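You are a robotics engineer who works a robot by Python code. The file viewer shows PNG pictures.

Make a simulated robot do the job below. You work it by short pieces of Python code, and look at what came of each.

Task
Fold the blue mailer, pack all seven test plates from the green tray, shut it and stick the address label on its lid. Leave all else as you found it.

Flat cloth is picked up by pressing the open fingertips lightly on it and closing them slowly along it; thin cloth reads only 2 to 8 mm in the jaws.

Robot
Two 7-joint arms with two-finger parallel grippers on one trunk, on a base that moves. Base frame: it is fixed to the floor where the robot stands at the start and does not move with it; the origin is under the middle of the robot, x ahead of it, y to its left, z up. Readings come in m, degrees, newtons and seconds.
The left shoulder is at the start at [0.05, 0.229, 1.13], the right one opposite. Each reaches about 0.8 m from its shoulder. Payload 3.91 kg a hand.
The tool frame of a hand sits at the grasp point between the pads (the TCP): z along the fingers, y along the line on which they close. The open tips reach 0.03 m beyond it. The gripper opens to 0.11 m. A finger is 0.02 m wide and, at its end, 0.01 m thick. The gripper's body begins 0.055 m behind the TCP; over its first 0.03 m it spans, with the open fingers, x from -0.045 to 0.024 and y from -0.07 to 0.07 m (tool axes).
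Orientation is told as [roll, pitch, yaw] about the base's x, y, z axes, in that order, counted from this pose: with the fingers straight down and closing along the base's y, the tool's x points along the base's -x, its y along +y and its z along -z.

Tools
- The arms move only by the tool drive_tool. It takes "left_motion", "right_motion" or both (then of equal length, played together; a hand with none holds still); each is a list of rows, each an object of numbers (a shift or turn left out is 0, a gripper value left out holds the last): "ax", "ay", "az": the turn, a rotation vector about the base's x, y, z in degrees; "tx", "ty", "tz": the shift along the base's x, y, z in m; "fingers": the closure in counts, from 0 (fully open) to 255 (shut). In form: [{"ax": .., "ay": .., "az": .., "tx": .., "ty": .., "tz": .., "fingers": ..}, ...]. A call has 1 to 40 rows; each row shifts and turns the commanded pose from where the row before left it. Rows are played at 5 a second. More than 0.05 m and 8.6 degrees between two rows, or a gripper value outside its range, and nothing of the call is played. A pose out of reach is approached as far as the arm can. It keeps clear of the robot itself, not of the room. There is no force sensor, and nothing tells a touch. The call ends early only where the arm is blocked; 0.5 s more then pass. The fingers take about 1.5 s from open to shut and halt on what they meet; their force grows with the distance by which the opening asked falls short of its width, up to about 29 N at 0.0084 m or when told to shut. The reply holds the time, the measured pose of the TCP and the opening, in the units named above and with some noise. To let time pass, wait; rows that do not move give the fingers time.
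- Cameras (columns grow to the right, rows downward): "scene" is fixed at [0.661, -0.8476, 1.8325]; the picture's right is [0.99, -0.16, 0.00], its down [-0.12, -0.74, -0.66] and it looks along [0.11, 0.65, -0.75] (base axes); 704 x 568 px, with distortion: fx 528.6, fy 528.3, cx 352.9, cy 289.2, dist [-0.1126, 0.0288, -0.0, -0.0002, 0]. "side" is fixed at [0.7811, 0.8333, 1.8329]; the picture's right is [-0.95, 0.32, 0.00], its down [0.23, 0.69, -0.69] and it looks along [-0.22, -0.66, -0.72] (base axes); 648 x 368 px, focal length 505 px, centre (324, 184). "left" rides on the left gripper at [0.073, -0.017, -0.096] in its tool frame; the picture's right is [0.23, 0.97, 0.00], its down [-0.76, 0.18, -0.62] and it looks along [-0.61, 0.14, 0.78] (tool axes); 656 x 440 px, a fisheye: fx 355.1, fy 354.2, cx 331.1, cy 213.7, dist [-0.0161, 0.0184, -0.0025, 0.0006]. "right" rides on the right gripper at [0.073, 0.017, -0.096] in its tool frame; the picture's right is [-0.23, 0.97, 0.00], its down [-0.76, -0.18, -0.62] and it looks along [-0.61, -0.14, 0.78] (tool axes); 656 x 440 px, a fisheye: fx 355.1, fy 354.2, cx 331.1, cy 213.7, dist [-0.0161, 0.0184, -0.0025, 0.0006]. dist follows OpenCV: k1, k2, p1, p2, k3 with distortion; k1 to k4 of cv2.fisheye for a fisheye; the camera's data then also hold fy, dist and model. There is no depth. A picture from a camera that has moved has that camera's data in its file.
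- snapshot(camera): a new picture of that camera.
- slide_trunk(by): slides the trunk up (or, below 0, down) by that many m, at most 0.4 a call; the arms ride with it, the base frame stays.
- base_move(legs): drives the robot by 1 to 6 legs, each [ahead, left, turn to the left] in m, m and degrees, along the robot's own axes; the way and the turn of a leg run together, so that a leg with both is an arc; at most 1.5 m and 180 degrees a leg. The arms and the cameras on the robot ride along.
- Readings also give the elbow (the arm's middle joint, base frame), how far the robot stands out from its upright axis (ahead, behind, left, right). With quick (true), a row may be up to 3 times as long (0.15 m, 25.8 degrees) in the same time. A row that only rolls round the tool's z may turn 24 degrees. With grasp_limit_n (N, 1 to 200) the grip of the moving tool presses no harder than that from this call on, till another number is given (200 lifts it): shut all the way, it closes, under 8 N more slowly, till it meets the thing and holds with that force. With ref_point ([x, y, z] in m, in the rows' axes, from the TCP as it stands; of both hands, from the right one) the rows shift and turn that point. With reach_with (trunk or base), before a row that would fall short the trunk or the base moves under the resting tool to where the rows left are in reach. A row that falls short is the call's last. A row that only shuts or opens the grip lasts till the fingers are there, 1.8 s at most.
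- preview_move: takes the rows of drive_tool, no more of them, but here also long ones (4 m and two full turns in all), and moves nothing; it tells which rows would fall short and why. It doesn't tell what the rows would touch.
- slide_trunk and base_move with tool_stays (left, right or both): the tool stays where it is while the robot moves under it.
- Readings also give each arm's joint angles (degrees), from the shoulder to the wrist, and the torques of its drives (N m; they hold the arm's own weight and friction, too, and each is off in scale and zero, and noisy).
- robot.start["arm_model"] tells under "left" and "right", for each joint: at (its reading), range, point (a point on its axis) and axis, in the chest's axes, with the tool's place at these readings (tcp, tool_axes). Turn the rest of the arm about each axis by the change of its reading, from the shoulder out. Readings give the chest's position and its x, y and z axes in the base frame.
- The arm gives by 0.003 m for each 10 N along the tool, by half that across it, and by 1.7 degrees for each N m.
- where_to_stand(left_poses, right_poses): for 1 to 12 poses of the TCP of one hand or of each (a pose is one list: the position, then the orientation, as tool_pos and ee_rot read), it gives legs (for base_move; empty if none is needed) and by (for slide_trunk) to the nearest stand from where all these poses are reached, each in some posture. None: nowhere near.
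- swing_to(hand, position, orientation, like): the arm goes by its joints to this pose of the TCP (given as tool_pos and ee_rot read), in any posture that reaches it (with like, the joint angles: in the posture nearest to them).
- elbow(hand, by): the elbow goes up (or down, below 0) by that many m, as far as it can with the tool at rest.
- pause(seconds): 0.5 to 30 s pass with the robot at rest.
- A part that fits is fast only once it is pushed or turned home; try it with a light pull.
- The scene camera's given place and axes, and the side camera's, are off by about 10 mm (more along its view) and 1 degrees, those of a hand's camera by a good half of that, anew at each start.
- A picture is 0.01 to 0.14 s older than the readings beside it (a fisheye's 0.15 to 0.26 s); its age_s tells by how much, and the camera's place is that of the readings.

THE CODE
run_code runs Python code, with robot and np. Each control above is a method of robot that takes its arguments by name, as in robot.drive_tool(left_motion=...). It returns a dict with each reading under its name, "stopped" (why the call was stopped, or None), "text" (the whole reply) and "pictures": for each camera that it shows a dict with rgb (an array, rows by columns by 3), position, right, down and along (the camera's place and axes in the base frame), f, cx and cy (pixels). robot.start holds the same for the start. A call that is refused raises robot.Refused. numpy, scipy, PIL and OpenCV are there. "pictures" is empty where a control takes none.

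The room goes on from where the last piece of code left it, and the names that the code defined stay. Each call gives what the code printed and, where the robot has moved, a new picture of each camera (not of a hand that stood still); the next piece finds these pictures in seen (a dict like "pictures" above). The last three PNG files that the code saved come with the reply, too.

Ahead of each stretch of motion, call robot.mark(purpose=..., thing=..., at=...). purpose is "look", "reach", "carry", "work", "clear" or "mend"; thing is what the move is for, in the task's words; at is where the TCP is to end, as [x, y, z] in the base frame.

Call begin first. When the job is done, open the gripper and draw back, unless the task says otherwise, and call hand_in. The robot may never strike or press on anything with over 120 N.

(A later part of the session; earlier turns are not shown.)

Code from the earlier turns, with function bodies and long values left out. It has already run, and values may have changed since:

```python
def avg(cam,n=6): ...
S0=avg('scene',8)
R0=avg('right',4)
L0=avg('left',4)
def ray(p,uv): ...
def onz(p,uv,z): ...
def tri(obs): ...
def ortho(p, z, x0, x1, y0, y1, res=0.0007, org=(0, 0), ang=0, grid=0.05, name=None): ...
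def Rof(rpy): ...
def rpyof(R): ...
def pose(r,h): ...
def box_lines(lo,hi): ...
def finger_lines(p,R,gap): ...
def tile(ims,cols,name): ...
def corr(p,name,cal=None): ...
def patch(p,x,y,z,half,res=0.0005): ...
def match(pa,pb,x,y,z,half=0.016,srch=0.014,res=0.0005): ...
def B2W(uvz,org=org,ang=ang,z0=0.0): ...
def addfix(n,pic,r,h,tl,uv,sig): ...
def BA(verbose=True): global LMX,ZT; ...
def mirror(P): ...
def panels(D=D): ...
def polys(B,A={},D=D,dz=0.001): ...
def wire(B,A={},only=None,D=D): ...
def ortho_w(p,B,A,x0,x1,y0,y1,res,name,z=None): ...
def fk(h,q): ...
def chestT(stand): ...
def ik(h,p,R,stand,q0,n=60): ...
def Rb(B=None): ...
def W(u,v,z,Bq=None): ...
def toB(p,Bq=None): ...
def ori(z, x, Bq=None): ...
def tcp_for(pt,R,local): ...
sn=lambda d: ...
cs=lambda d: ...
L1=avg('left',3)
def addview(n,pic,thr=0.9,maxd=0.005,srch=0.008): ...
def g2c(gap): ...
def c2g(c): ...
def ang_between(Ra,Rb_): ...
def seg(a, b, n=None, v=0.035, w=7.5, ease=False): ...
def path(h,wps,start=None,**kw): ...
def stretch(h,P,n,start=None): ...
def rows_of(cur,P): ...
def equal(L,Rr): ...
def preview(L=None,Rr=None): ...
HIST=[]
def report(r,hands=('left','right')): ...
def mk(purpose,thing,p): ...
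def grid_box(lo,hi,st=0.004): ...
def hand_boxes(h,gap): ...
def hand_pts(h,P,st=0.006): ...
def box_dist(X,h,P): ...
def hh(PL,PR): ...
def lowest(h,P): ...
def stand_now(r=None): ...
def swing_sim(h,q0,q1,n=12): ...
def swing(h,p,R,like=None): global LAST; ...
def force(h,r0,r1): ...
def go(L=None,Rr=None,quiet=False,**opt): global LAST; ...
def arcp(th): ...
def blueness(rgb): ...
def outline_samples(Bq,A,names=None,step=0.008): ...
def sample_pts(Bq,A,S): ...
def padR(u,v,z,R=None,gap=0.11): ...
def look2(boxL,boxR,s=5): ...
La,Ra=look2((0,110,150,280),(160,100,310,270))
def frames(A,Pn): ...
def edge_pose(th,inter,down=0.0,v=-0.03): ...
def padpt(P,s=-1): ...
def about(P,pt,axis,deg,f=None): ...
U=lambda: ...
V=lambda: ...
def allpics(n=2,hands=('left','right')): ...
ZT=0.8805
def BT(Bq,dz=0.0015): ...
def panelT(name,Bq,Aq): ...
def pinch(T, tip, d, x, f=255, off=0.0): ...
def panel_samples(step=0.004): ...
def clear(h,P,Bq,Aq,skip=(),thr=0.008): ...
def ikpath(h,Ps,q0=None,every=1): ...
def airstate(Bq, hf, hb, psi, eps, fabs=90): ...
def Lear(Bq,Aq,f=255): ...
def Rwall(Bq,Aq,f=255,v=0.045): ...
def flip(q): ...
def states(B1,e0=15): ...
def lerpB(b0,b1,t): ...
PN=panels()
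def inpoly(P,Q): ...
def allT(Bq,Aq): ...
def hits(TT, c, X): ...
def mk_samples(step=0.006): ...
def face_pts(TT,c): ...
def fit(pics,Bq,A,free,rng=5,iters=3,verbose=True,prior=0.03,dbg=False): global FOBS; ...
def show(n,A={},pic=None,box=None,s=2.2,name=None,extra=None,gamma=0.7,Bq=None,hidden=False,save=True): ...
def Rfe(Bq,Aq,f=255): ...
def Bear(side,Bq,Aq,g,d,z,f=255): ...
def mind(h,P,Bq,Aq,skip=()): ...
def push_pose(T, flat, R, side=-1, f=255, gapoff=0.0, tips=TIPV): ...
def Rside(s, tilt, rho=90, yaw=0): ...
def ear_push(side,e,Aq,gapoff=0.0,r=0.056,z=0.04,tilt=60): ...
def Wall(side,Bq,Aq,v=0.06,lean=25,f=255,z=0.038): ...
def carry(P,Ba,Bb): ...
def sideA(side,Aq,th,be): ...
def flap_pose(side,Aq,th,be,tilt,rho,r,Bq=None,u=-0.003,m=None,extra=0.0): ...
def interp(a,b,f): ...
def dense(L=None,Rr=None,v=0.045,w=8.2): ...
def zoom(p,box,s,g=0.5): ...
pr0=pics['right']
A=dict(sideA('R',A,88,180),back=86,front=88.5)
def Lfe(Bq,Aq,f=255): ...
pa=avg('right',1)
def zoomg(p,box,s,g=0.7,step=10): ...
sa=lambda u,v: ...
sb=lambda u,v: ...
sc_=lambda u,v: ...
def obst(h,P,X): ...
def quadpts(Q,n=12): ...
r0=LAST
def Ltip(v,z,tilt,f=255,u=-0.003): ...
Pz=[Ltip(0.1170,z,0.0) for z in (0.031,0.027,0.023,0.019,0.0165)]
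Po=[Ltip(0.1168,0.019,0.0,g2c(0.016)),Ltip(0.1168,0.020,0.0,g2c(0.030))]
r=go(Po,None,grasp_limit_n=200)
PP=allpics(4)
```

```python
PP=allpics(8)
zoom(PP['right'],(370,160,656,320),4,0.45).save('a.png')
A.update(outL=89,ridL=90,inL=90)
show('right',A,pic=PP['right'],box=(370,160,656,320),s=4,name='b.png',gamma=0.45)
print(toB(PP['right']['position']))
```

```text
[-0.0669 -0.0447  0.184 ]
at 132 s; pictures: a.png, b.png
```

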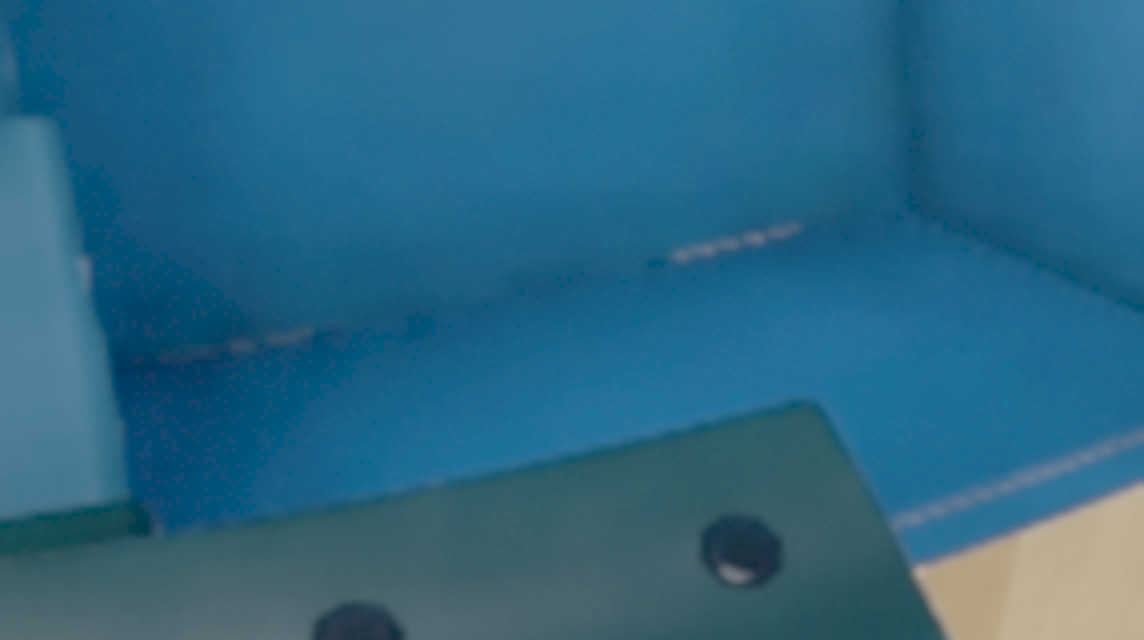

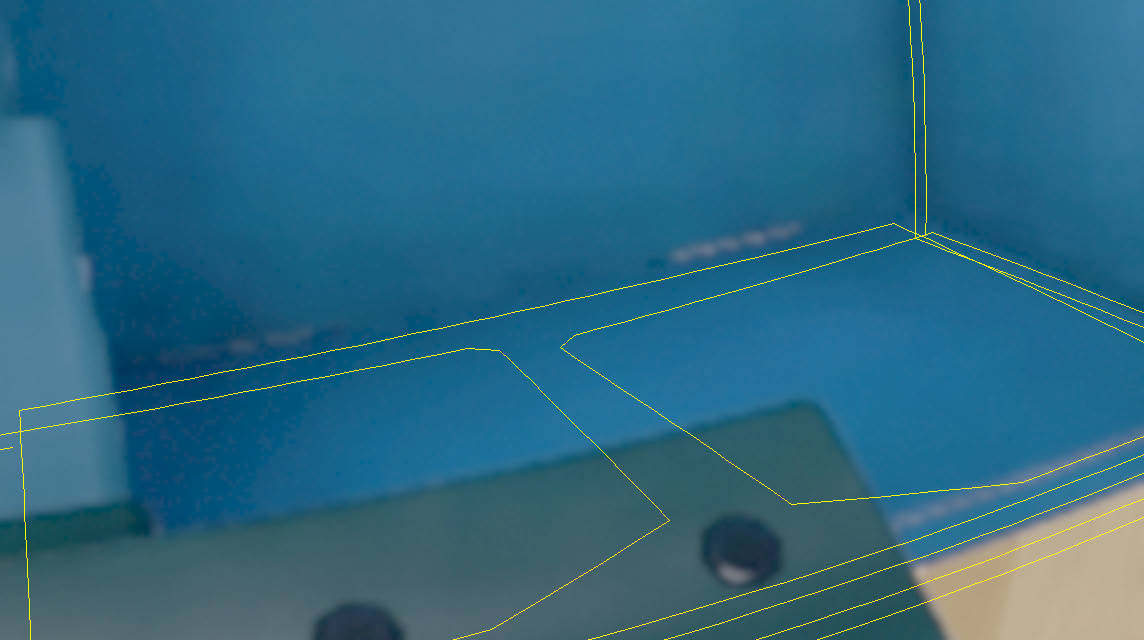

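```python
q=corr(PP['right'],'right')
def uvz(x,y,box,s): return (box[0]+x/s-0.5,box[1]+y/s-0.5)
bx=(370,160,656,320)
for nm,(x,y),z in [('stripe far0',(675,256),0.003),('far1',(800,229),0.003),('near1',(312,335),0.003),('near0',(160,357),0.003),('dark',(655,263),0.003),('corner',(908,215),0.003),('ridge w0',(900,521),0.083),('ridge w1',(1140,438),0.083),('ridge o0',(925,566),0.083),('ridge o1',(1140,484),0.083)]:
    print(nm,toB(onz(q,np.array(uvz(x,y,bx,4)),ZT+z)).round(4))
q=corr(PP['left'],'left'); bx=(200,0,520,320)
print(toB(q['position']))
for nm,(x,y),z in [('dark0',(480,5),0.003),('dark1',(410,240),0.003),('dark2',(335,520),0.003),('ridge w0',(685,15),0.083),('ridge w1',(385,875),0.083),('ridge o0',(810,50),0.083),('ridge o1',(460,890),0.083)]:
    print(nm,toB(onz(q,np.array(uvz(x,y,bx,3)),ZT+z)).round(4))
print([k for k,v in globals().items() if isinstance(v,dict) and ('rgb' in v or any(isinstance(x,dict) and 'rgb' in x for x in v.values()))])
```

```text
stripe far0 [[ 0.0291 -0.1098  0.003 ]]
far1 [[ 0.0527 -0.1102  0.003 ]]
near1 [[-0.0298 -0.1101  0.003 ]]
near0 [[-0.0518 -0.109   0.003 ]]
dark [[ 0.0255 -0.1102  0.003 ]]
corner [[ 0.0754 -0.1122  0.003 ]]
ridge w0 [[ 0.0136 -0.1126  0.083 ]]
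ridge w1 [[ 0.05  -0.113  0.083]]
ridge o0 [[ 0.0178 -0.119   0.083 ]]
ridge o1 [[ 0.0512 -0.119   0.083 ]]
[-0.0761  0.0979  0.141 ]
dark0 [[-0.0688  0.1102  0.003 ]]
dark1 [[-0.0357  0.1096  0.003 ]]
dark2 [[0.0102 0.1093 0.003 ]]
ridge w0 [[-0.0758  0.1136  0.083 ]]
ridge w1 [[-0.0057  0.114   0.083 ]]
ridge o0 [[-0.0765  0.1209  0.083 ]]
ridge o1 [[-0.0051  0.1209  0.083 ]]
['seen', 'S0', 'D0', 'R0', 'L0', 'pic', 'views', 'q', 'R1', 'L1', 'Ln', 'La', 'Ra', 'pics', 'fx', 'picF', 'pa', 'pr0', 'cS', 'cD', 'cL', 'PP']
at 132 s; pictures: none, as the robot has not moved
```

```python
ims=[]
for k in ['R0','L0','R1','L1','Ln','La','Ra','pic','picF','pa','pr0']:
    v=globals()[k]
    if 'rgb' in v:
        print(k,v['rgb'].shape,toB(v['position']).round(3)); ims.append(zoom(v,(0,0,v['rgb'].shape[1],v['rgb'].shape[0]),0.7,0.6).resize((460,308)))
    else: print(k,list(v.keys()))
tile(ims,3,'a.png')
```

```text
R0 (440, 656, 3) [-0.281  0.174  0.304]
L0 (440, 656, 3) [-0.22   0.771  0.393]
R1 (440, 656, 3) [-0.069 -0.093  0.422]
L1 (440, 656, 3) [-0.214  0.488  0.513]
Ln (440, 656, 3) [0.015 0.186 0.089]
La (440, 656, 3) [0.016 0.186 0.089]
Ra (440, 656, 3) [-0.046  0.05   0.136]
pic (440, 656, 3) [-0.214  0.488  0.513]
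picF (440, 656, 3) [0.168 0.331 0.1  ]
pa (440, 656, 3) [-0.068 -0.047  0.185]
pr0 (440, 656, 3) [-0.073 -0.1    0.143]
at 132 s; pictures: a.png
```

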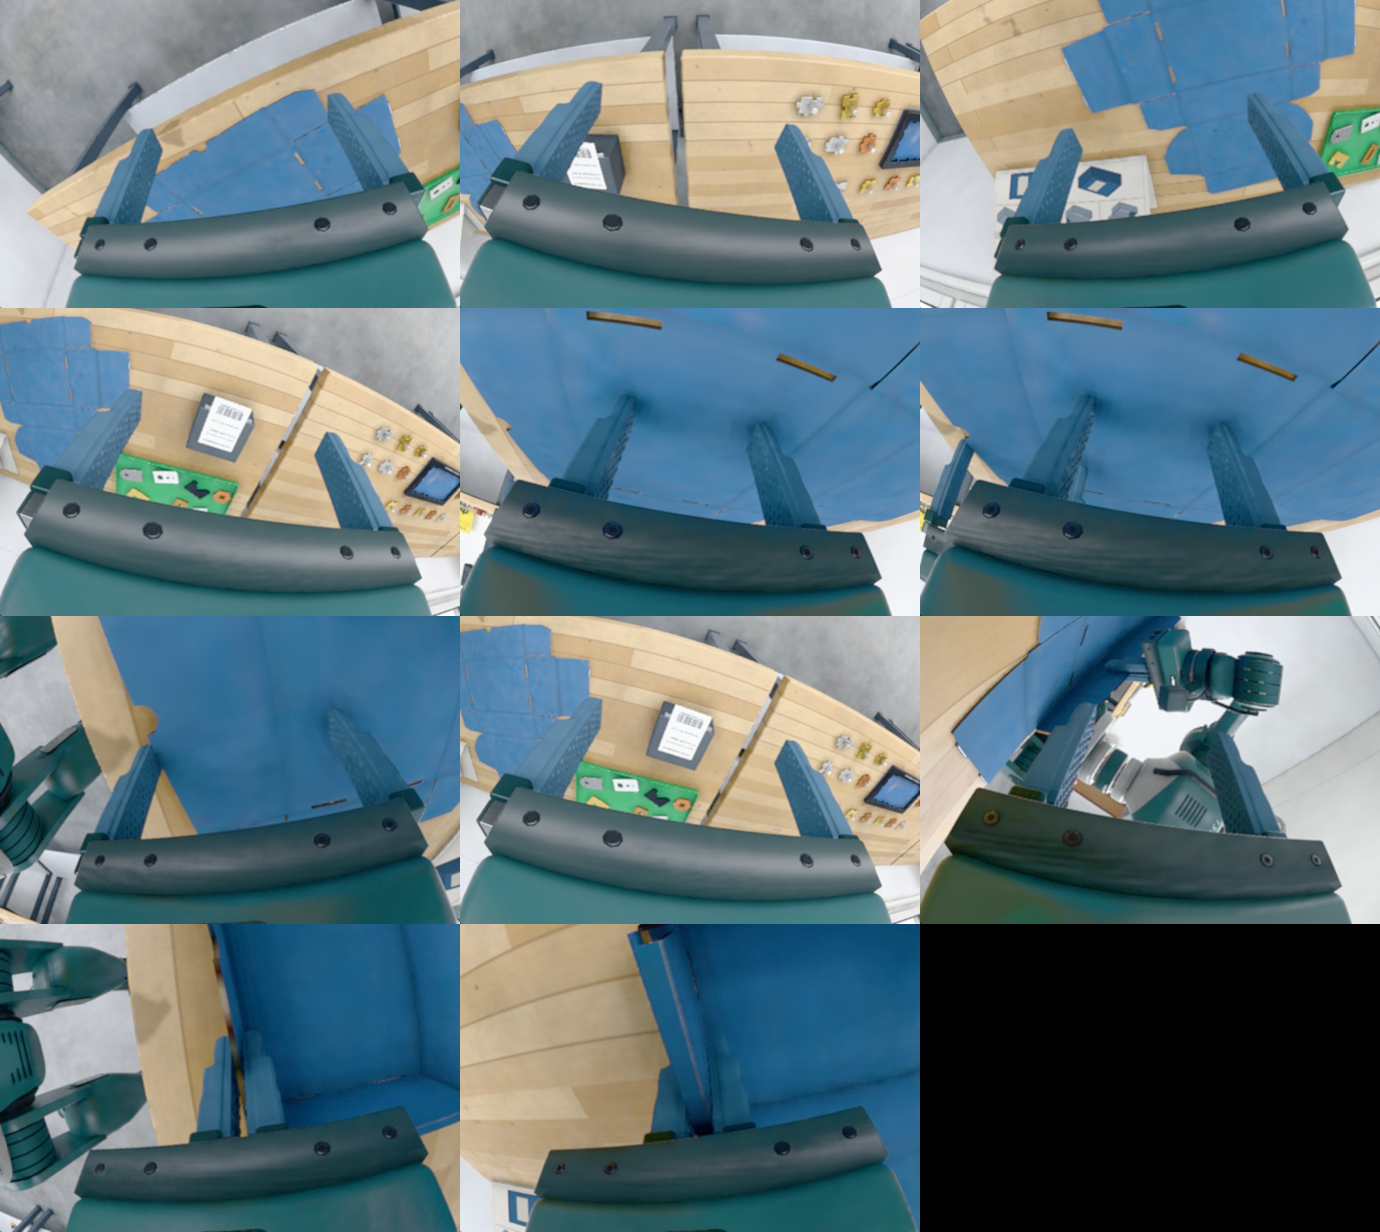

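```python
tile([zoom(pa,(370,170,656,300),4,0.45),zoom(PP['right'],(370,170,656,300),4,0.45)],1,'a.png')
tile([zoom(pr0,(200,0,400,200),4,0.45),zoom(La,(160,0,400,60),4,0.6)],1,'b.png')
```

```text
at 132 s; pictures: a.png, b.png
```

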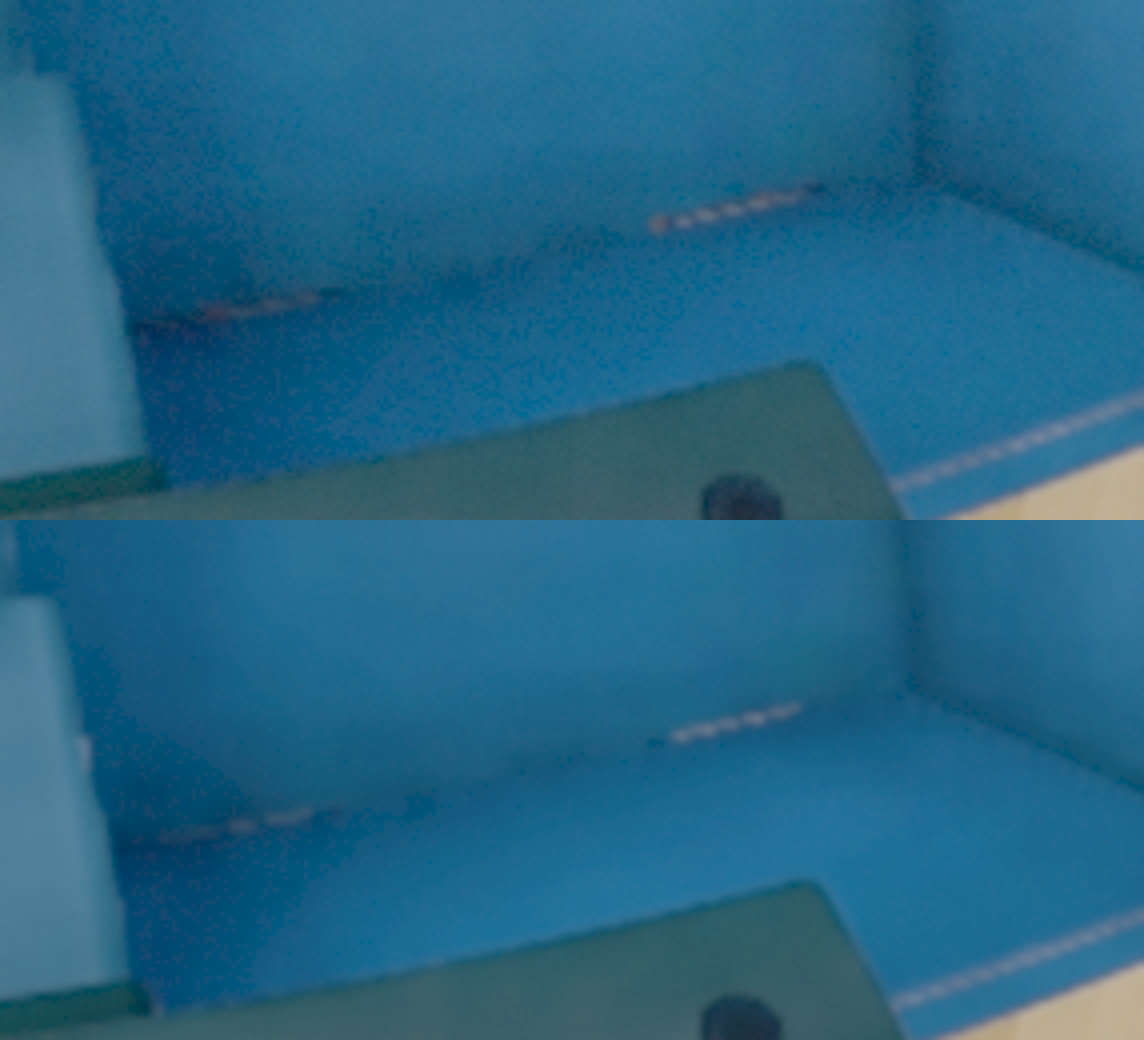

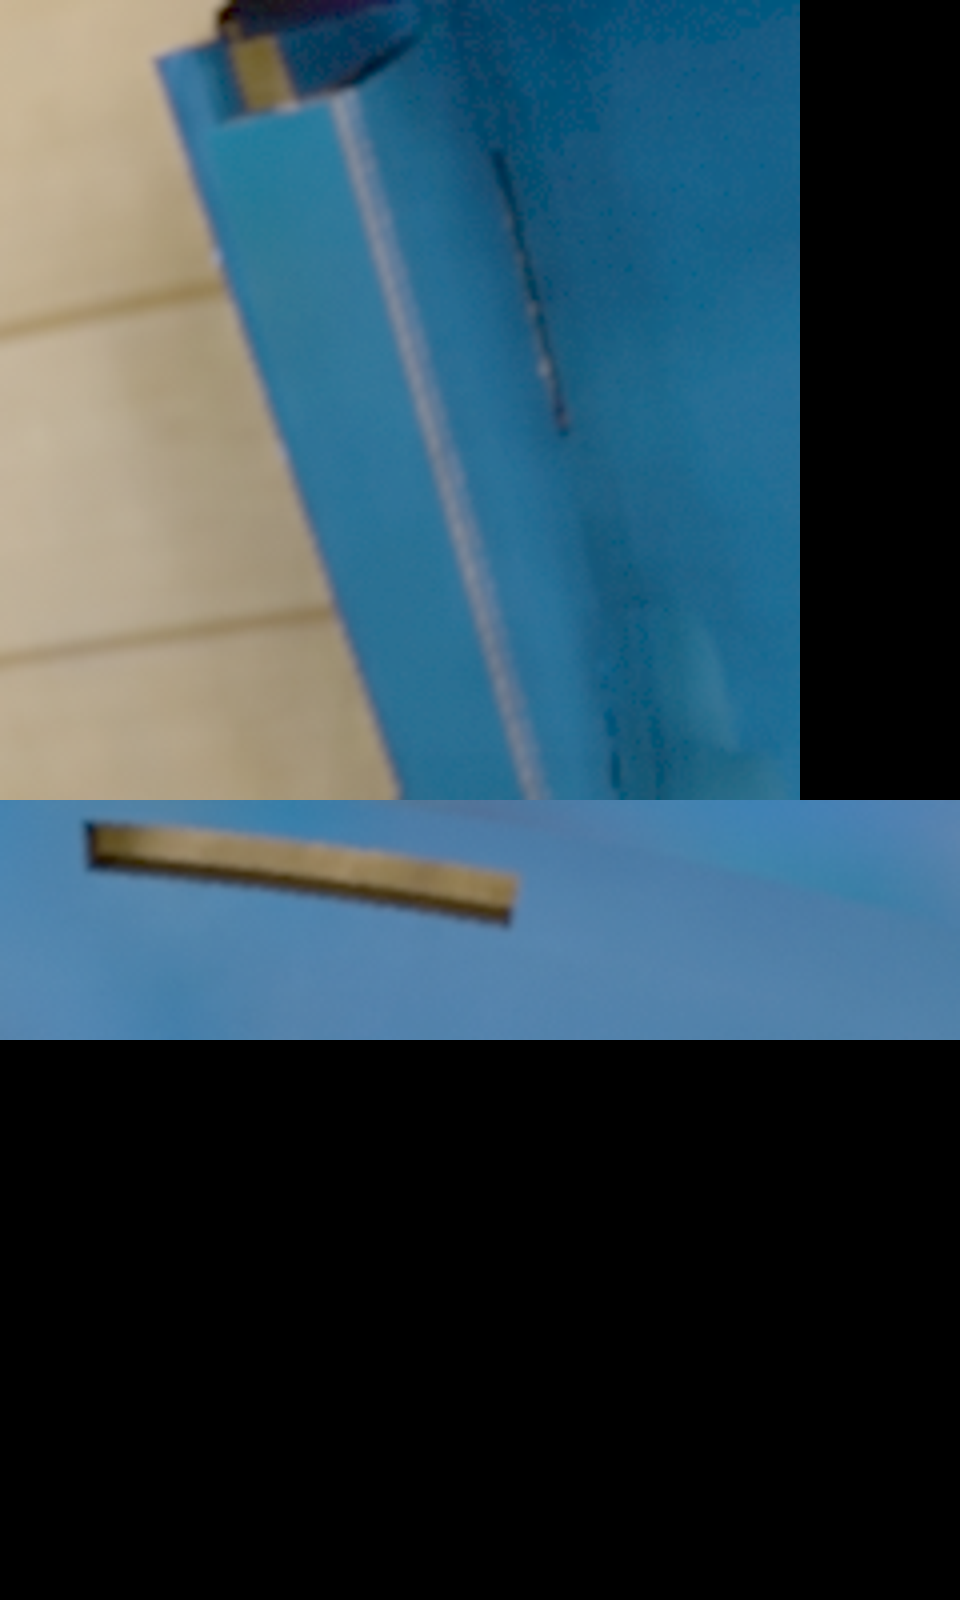

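```python
tile([zoomg(R0,(0,0,656,240),1.8),zoomg(L0,(0,0,656,200),1.8),zoomg(L1,(200,0,656,200),2.5)],1,'a.png')
tile([zoomg(S0['scene'] if 'scene' in S0 else S0,(0,250,400,568),2.2),zoomg(PP['scene'],(0,350,400,568),2.2)],1,'b.png')
zoomg(PP['side'],(280,0,560,300),3.4).save('c.png')
print(robot.start['text'] if 'text' in robot.start else robot.start.keys())
```

```text
time_s: 0.0
left_tool_pos: [0.2564, 0.5239, 1.1773]
left_ee_rot: [0.1, -0.1, 0.0]
left_finger_gap: 0.1098
left_joint angles: [34.1, 124.4, -18.2, 97.7, 121.6, -104.6, -3.8]
left_joint torques: [1.57, 10.38, 6.17, -2.02, 0.04, 0.12, 0.0]
left_elbow: [-0.0299, 0.4883, 1.2827]
right_tool_pos: [0.4069, -0.0909, 1.0865]
right_ee_rot: [0.0, 0.0, -0.2]
right_finger_gap: 0.1099
right_joint angles: [115.0, 30.9, -93.2, 103.4, -66.9, 94.4, -107.1]
right_joint torques: [13.27, -0.4, 5.6, -2.52, 0.02, 0.05, -0.01]
right_elbow: [0.3037, -0.373, 1.2448]
trunk travel left (down, up): [-0.35, 0.153]
robot x, y, heading: [-0.0005, 0.0027, 0.1]
stands out: [0.452, 0.295, 0.595, 0.428]
chest position: [-0.0003, -0.0006, 1.1301]
chest axes: [[1.0, 0.0, 0.0], [0.0, 1.0, 0.0], [0.0, 0.0, 1.0]]
at 132 s; pictures: a.png, b.png, c.png
```

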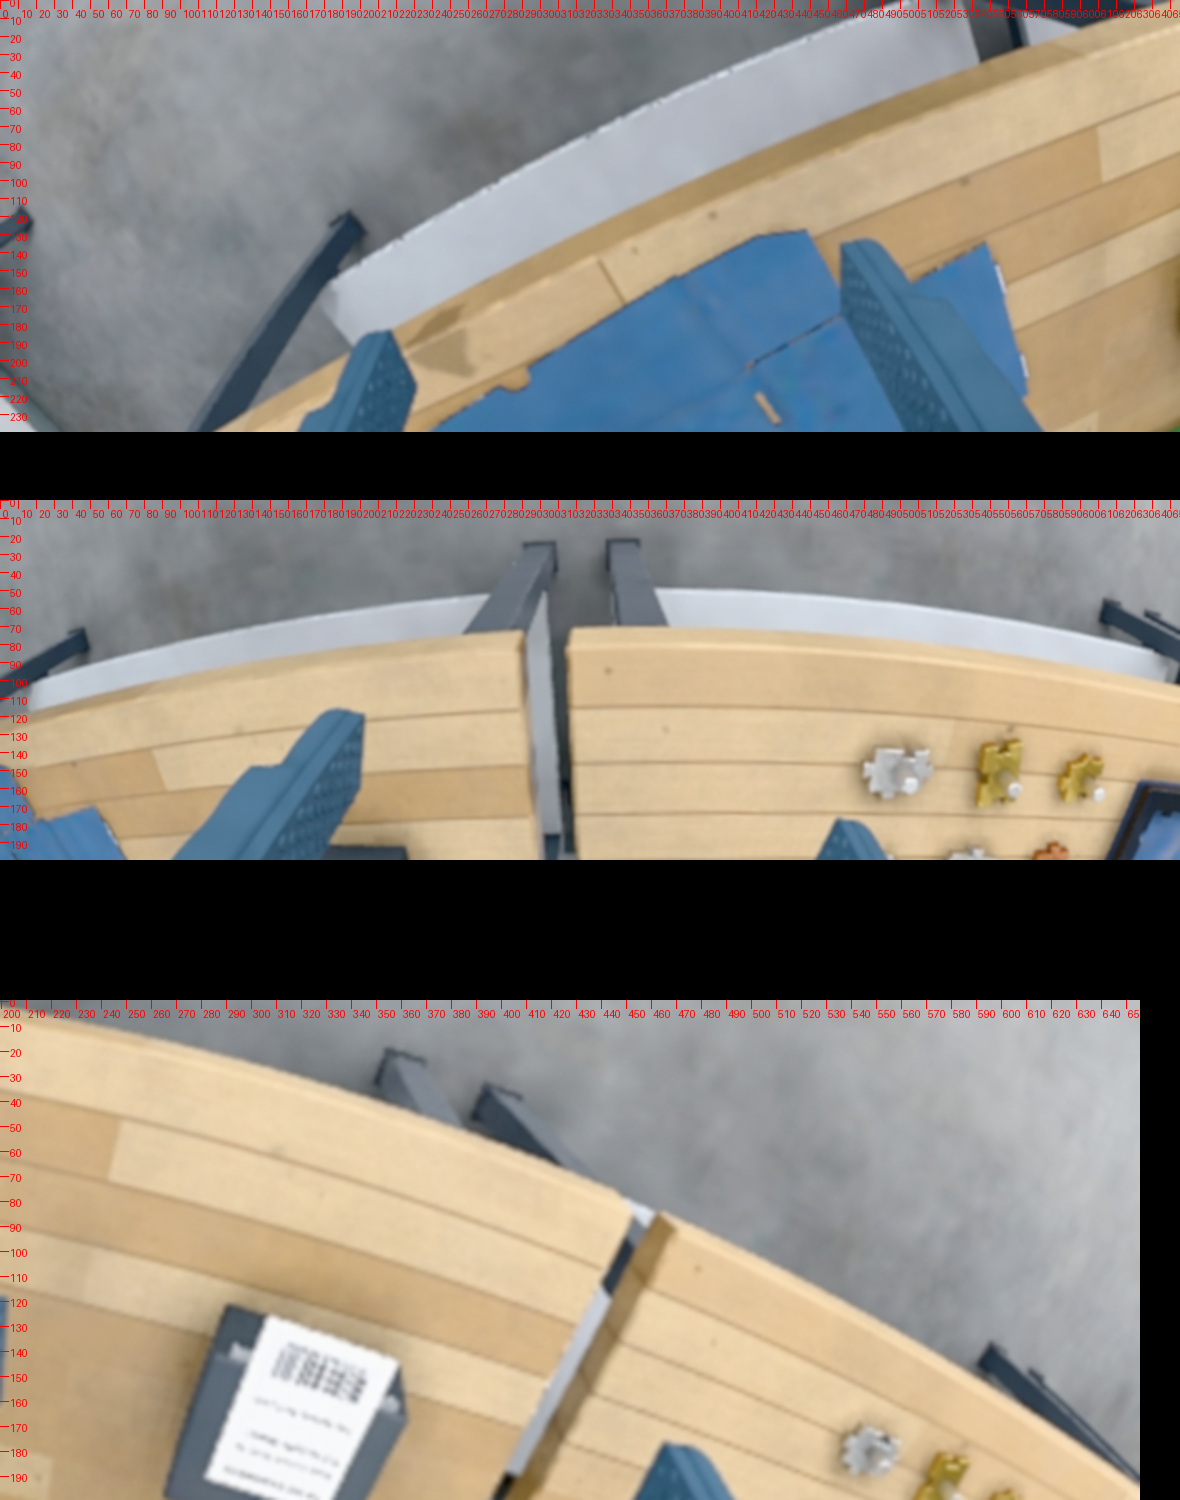

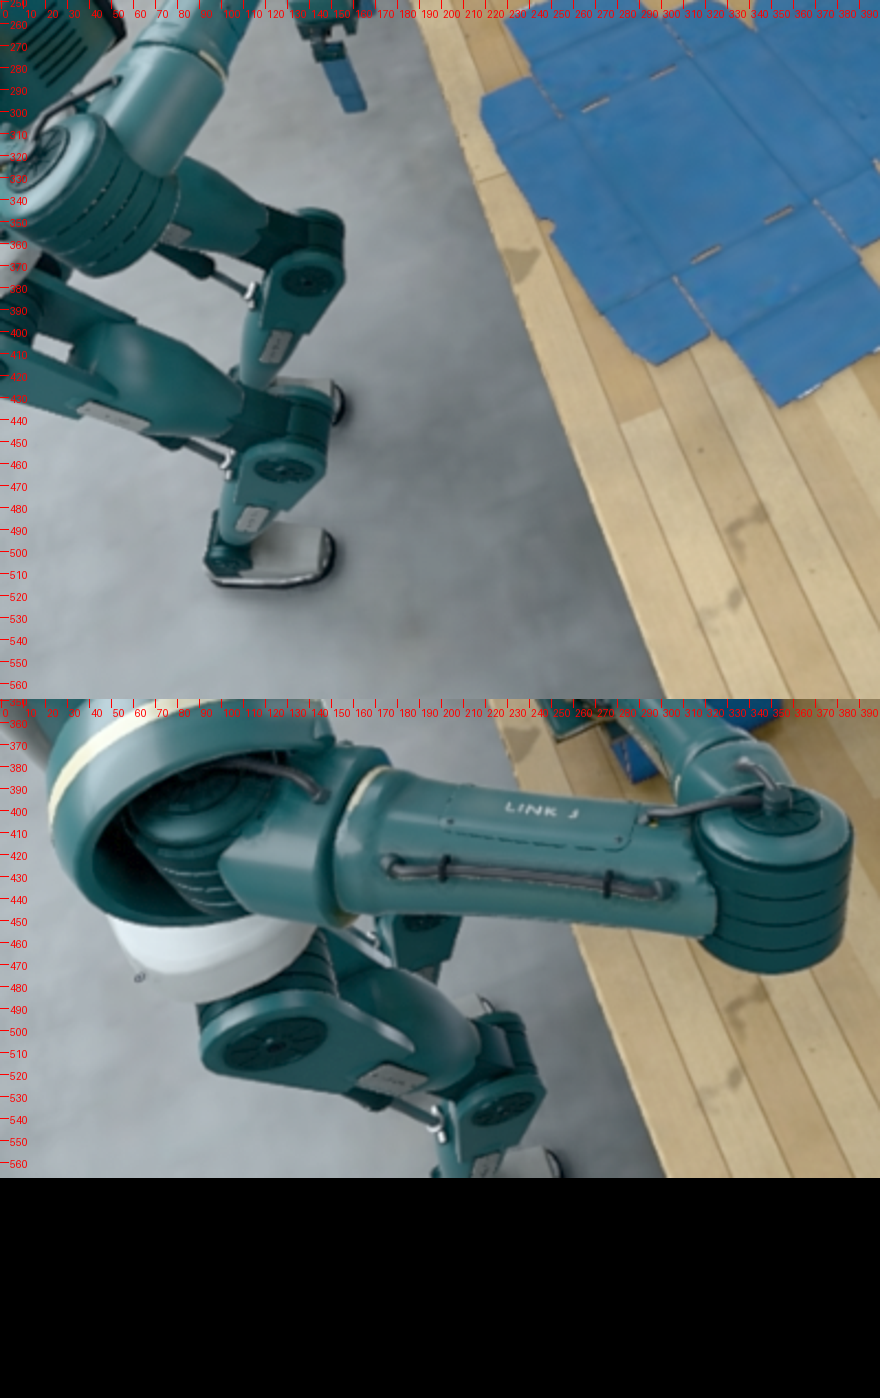

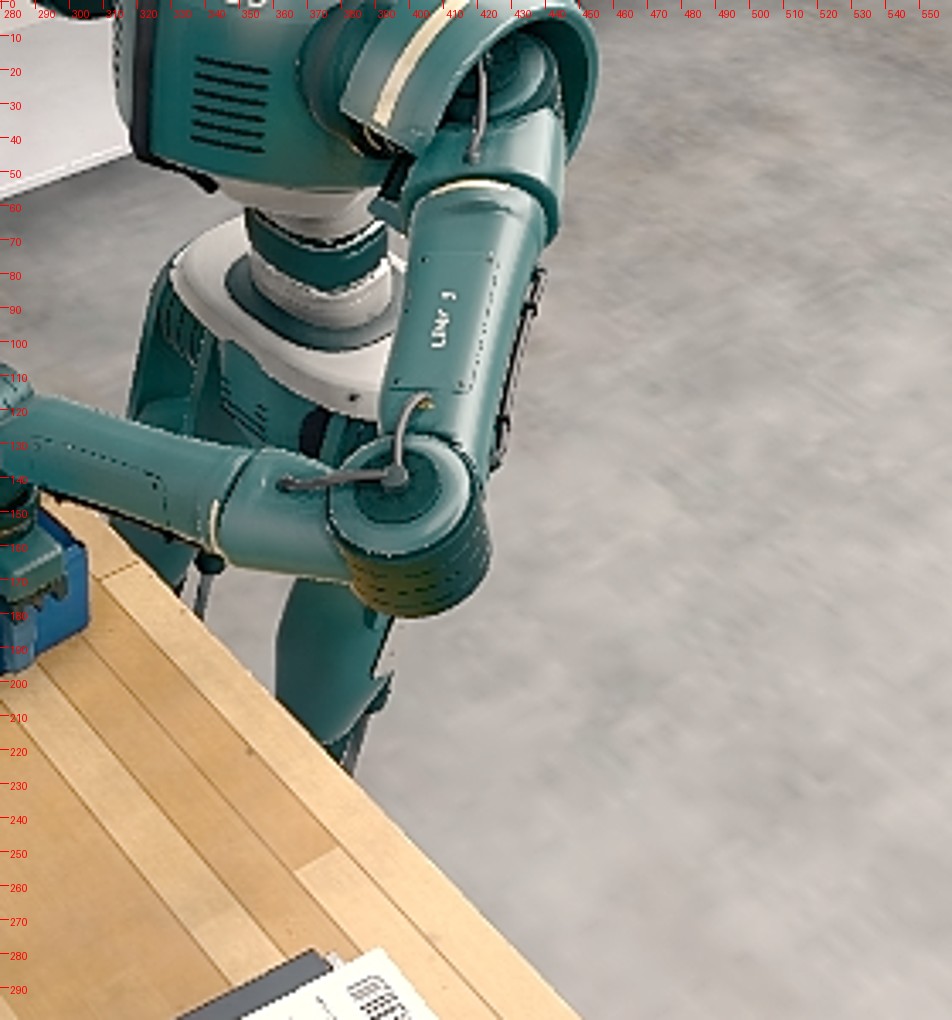

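```python
tn=np.array([0.9637,0.2671,0]); ts=np.array([-0.2671,0.9637,0]); td=0.4304
def toT(p): p=np.asarray(p).reshape(-1,3); return np.c_[p@tn-td,p@ts,p[:,2]].squeeze()
def Tw(d,s,z): return tn*(d+td)+ts*s+np.array([0,0,z])
def onplane(q,uv,p0,n):
    d=np.asarray(ray(q,np.array([uv],float))).reshape(3); return q['position']+d*((p0-q['position'])@n)/(d@n)
q=corr(PP['scene'],'scene'); st=stand_now(); print(st)
c0=np.array([0.2856,-0.2936,0]); hd=np.radians(19.65); fw=np.array([np.cos(hd),np.sin(hd),0]); lf=np.array([-np.sin(hd),np.cos(hd),0])
for nm,uv in [('knee front',(248,532)),('knee axis',(229,535)),('toe',(256,565)),('thigh',(215,503)),('hip axis',(122,507)),('pelvis front',(143,457))]:
    for lat in(-0.13,-0.19):
        X=onplane(q,uv,c0+lf*lat,lf); print(nm,lat,round((X-c0)@fw,3),round(X[2],3))
q0=corr(S0['scene'] if 'scene' in S0 else S0,'scene')
for nm,uv in [('knee front0',(148,458)),('toe0',(152,500))]:
    for lat in(-0.13,-0.19):
        X=onplane(q0,uv,np.array([0,lat,0]),np.array([0,1,0])); print(nm,lat,X.round(3))
print('toe floor',onz(q0,np.array([152,501.]),0.02),onz(q0,np.array([157,433.]),0.02))
qL=corr(L0,'left'); qR=corr(R0,'right')
for nm,qq,uv in [('foot L0',qL,(291,24)),('foot L0',qL,(308,24)),('foot L0 far',qL,(47,72)),('foot R0',qR,(195,117))]:
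    print(nm,toT(onz(qq,np.array(uv,float),0.005)).round(3))
for z in (0.15,0.2,0.25,0.3):
    print(z,toT(onz(qL,np.array([250,54.]),z)).round(3),toT(onz(qR,np.array([330,73.]),z)).round(3),toT(onz(qR,np.array([182,157.]),z)).round(3))
print(toT(c0))
```

```text
[0.2856, -0.2936, np.float64(19.652667758896776), 1.253]
knee front -0.13 0.128 0.297
knee front -0.19 0.132 0.472
knee axis -0.13 0.08 0.346
knee axis -0.19 0.09 0.515
toe -0.13 0.102 -0.028
toe -0.19 0.109 0.184
thigh -0.13 0.092 0.585
thigh -0.19 0.1 0.727
hip axis -0.13 -0.068 0.773
hip axis -0.19 -0.041 0.893
pelvis front -0.13 0.023 0.92
pelvis front -0.19 0.039 1.024
knee front0 -0.13 [ 0.169 -0.13   0.344]
knee front0 -0.19 [ 0.21  -0.19   0.467]
toe0 -0.13 [ 0.085 -0.13   0.018]
toe0 -0.19 [ 0.133 -0.19   0.168]
toe floor [[ 0.0859 -0.1344  0.02  ]] [[0.0887 0.1252 0.02  ]]
foot L0 [0.049 0.289 0.005]
foot L0 [0.052 0.348 0.005]
foot L0 far [ 0.051 -0.83   0.005]
foot R0 [ 0.044 -0.834  0.005]
0.15 [0.117 0.168 0.15 ] [ 0.117 -0.301  0.15 ] [ 0.115 -0.893  0.15 ]
0.2 [0.107 0.18  0.2  ] [ 0.105 -0.295  0.2  ] [ 0.103 -0.858  0.2  ]
0.25 [0.096 0.192 0.25 ] [ 0.093 -0.288  0.25 ] [ 0.09  -0.823  0.25 ]
0.3 [0.086 0.204 0.3  ] [ 0.08  -0.281  0.3  ] [ 0.078 -0.787  0.3  ]
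[-0.2336 -0.3592  0.    ]
at 132 s; pictures: none, as the robot has not moved
```

```python
PS8=avg('scene',12); PD8=avg('side',12)
tile([zoomg(PS8,(280,130,420,230),8,0.7),zoomg(PD8,(115,275,295,368),6.2,0.7)],1,'a.png')
zoomg(L1,(150,200,360,310),5.5,0.8).save('b.png')
```

```text
at 132 s; pictures: a.png, b.png
```

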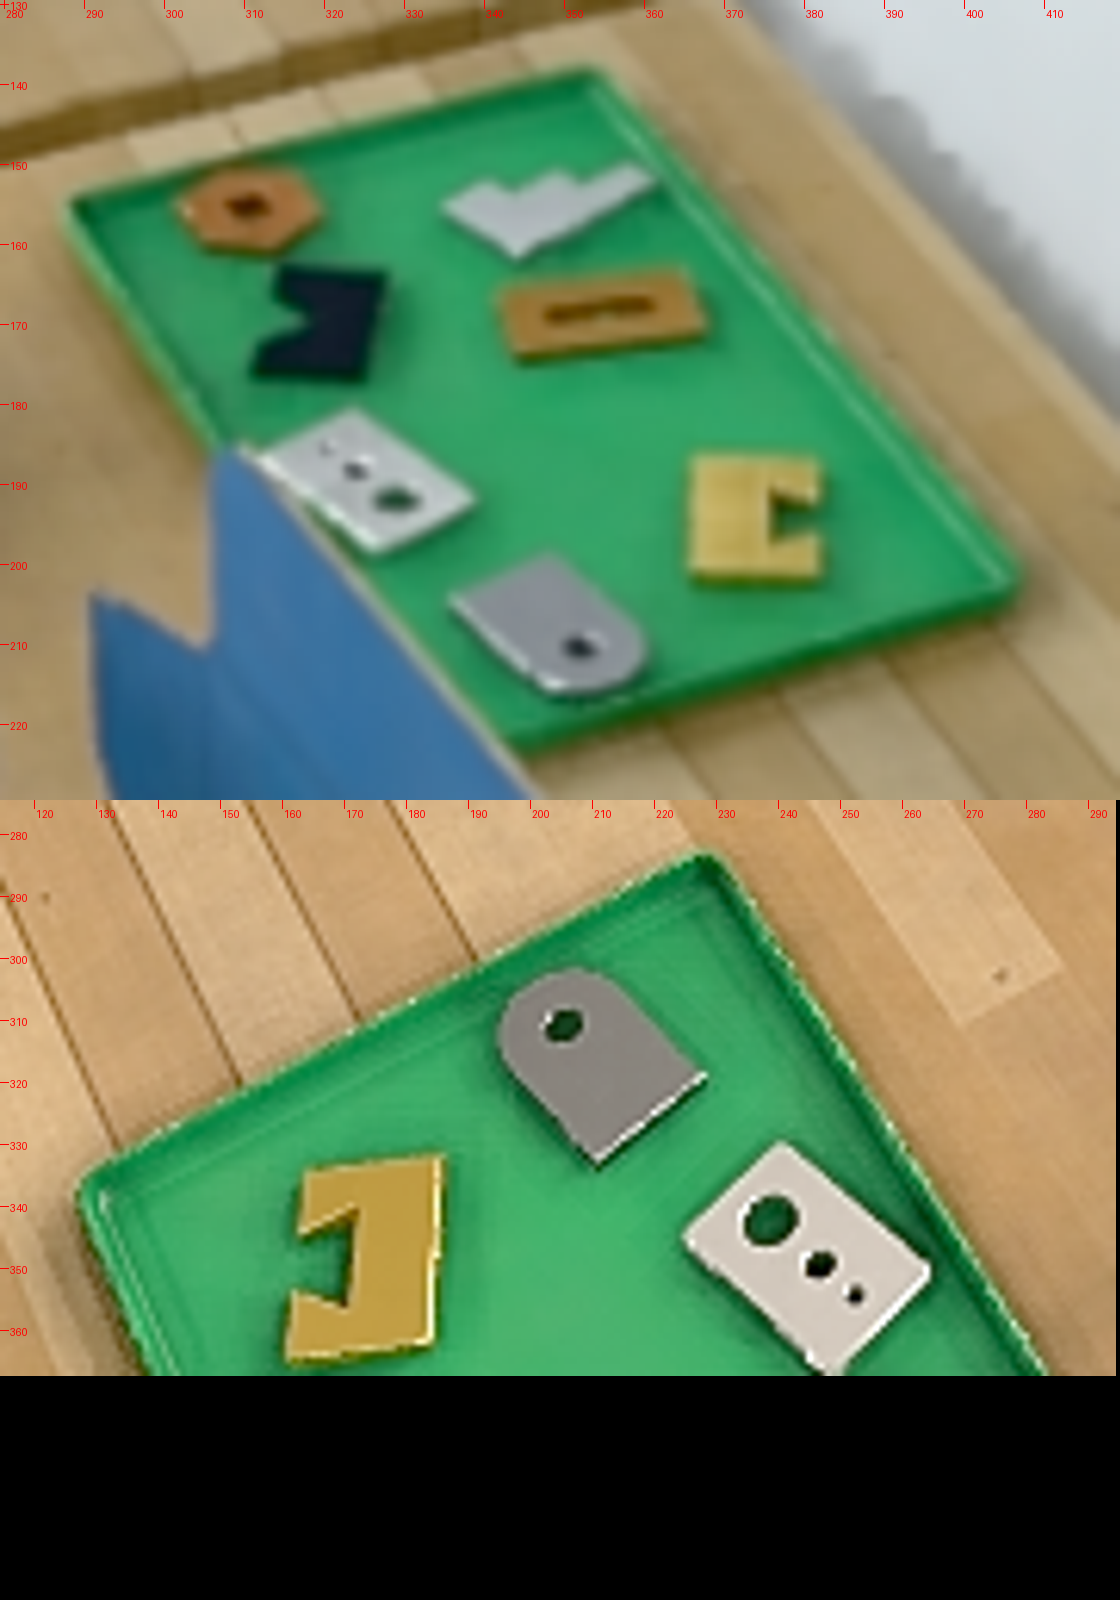

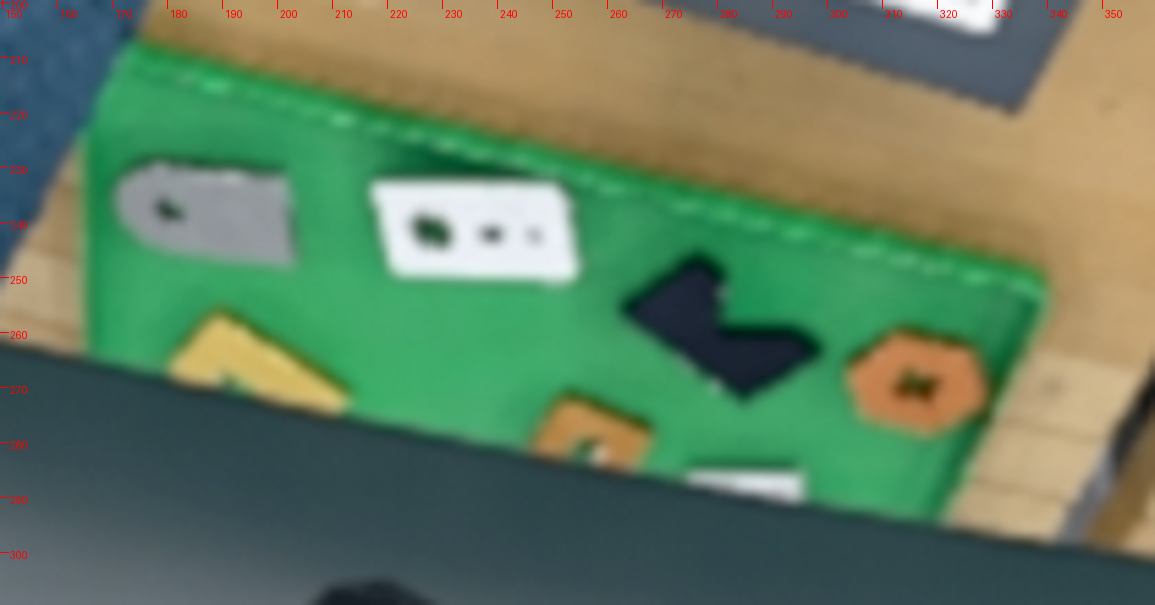

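```python
qs=corr(PS8,'scene'); qd=corr(PD8,'side'); ql=corr(L1,'left')
def S_(x,y): return np.array([280+x/8-0.5,130+y/8-0.5])
def D_(x,y): return np.array([115+x/6.2-0.5,275+(y-800)/6.2-0.5])
def L_(x,y): return np.array([150+x/5.5-0.5,200+y/5.5-0.5])
obs={'grey hole':[(qs,S_(580,646)),(qd,D_(564,1024)),(ql,L_(168,209))],
'silver big':[(qs,S_(396,498)),(qd,D_(770,1220)),(ql,L_(431,231))],
'silver mid':[(qs,S_(356,469)),(qd,D_(820,1265)),(ql,L_(490,234))],
'grey c1':[(qs,S_(447,597)),(qd,D_(708,1073)),(ql,L_(288,177))],
'grey c2':[(qs,S_(553,551)),(qd,D_(598,1162)),(ql,L_(297,267))],
'gold c1':[(qs,S_(688,575)),(qd,D_(445,1154)),(ql,L_(220,314))],
'gold c2':[(qs,S_(824,456)),(qd,D_(285,1358))],
'gold c3':[(qs,S_(693,454)),(qd,D_(433,1342)),(ql,L_(352,400))],
'hex':[(qs,S_(247,205)),(ql,L_(917,386))],
'tray farR':[(qs,S_(1018,577)),(qd,D_(78,1183))],
'tray nearR':[(qd,D_(710,852)),(ql,L_(133,45))],
'tray nearL':[(qs,S_(66,205)),(ql,L_(1048,285))]}
for k,o in obs.items():
    X,e=tri(o); print(k,toT(X).round(4),round(X[2]-ZT,4),np.round(e,1))
org=(tn*td)[:2]
ims=[ortho(q_,ZT+0.010,0.35,0.64,-0.04,0.39,res=0.0005,org=org,ang=15.49) for q_ in (qs,qd,ql)]
tile(ims,2,'a.png')
```

```text
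grey hole [0.4482 0.0043 0.8923] 0.0118 [0.3 0.5 0.6]
silver big [0.4234 0.1053 0.8923] 0.0118 [0.2 0.5 0.6]
silver mid [0.4174 0.1271 0.892 ] 0.0115 [0.2 0.6 0.7]
grey c1 [0.417  0.0485 0.8916] 0.0111 [0.3 0.2 0.5]
grey c2 [0.461  0.0561 0.8917] 0.0112 [0.2 0.4 0.4]
gold c1 [0.5    0.0258 0.8907] 0.0102 [0.3 0.4 0.2]
gold c2 [0.57   0.0633 0.8933] 0.0128 [0.4 0.6]
gold c3 [0.529  0.0835 0.8928] 0.0123 [0.2 0.4 0.4]
hex [0.4414 0.293  0.8946] 0.0141 [0. 0.]
tray farR [ 0.6015 -0.0271  0.895 ] 0.0145 [0.4 0.6]
tray nearR [ 0.3771 -0.0198  0.892 ] 0.0115 [3.4 3.7]
tray nearL [0.3783 0.3236 0.8929] 0.0124 [0.4 0.6]
at 132 s; pictures: a.png
```

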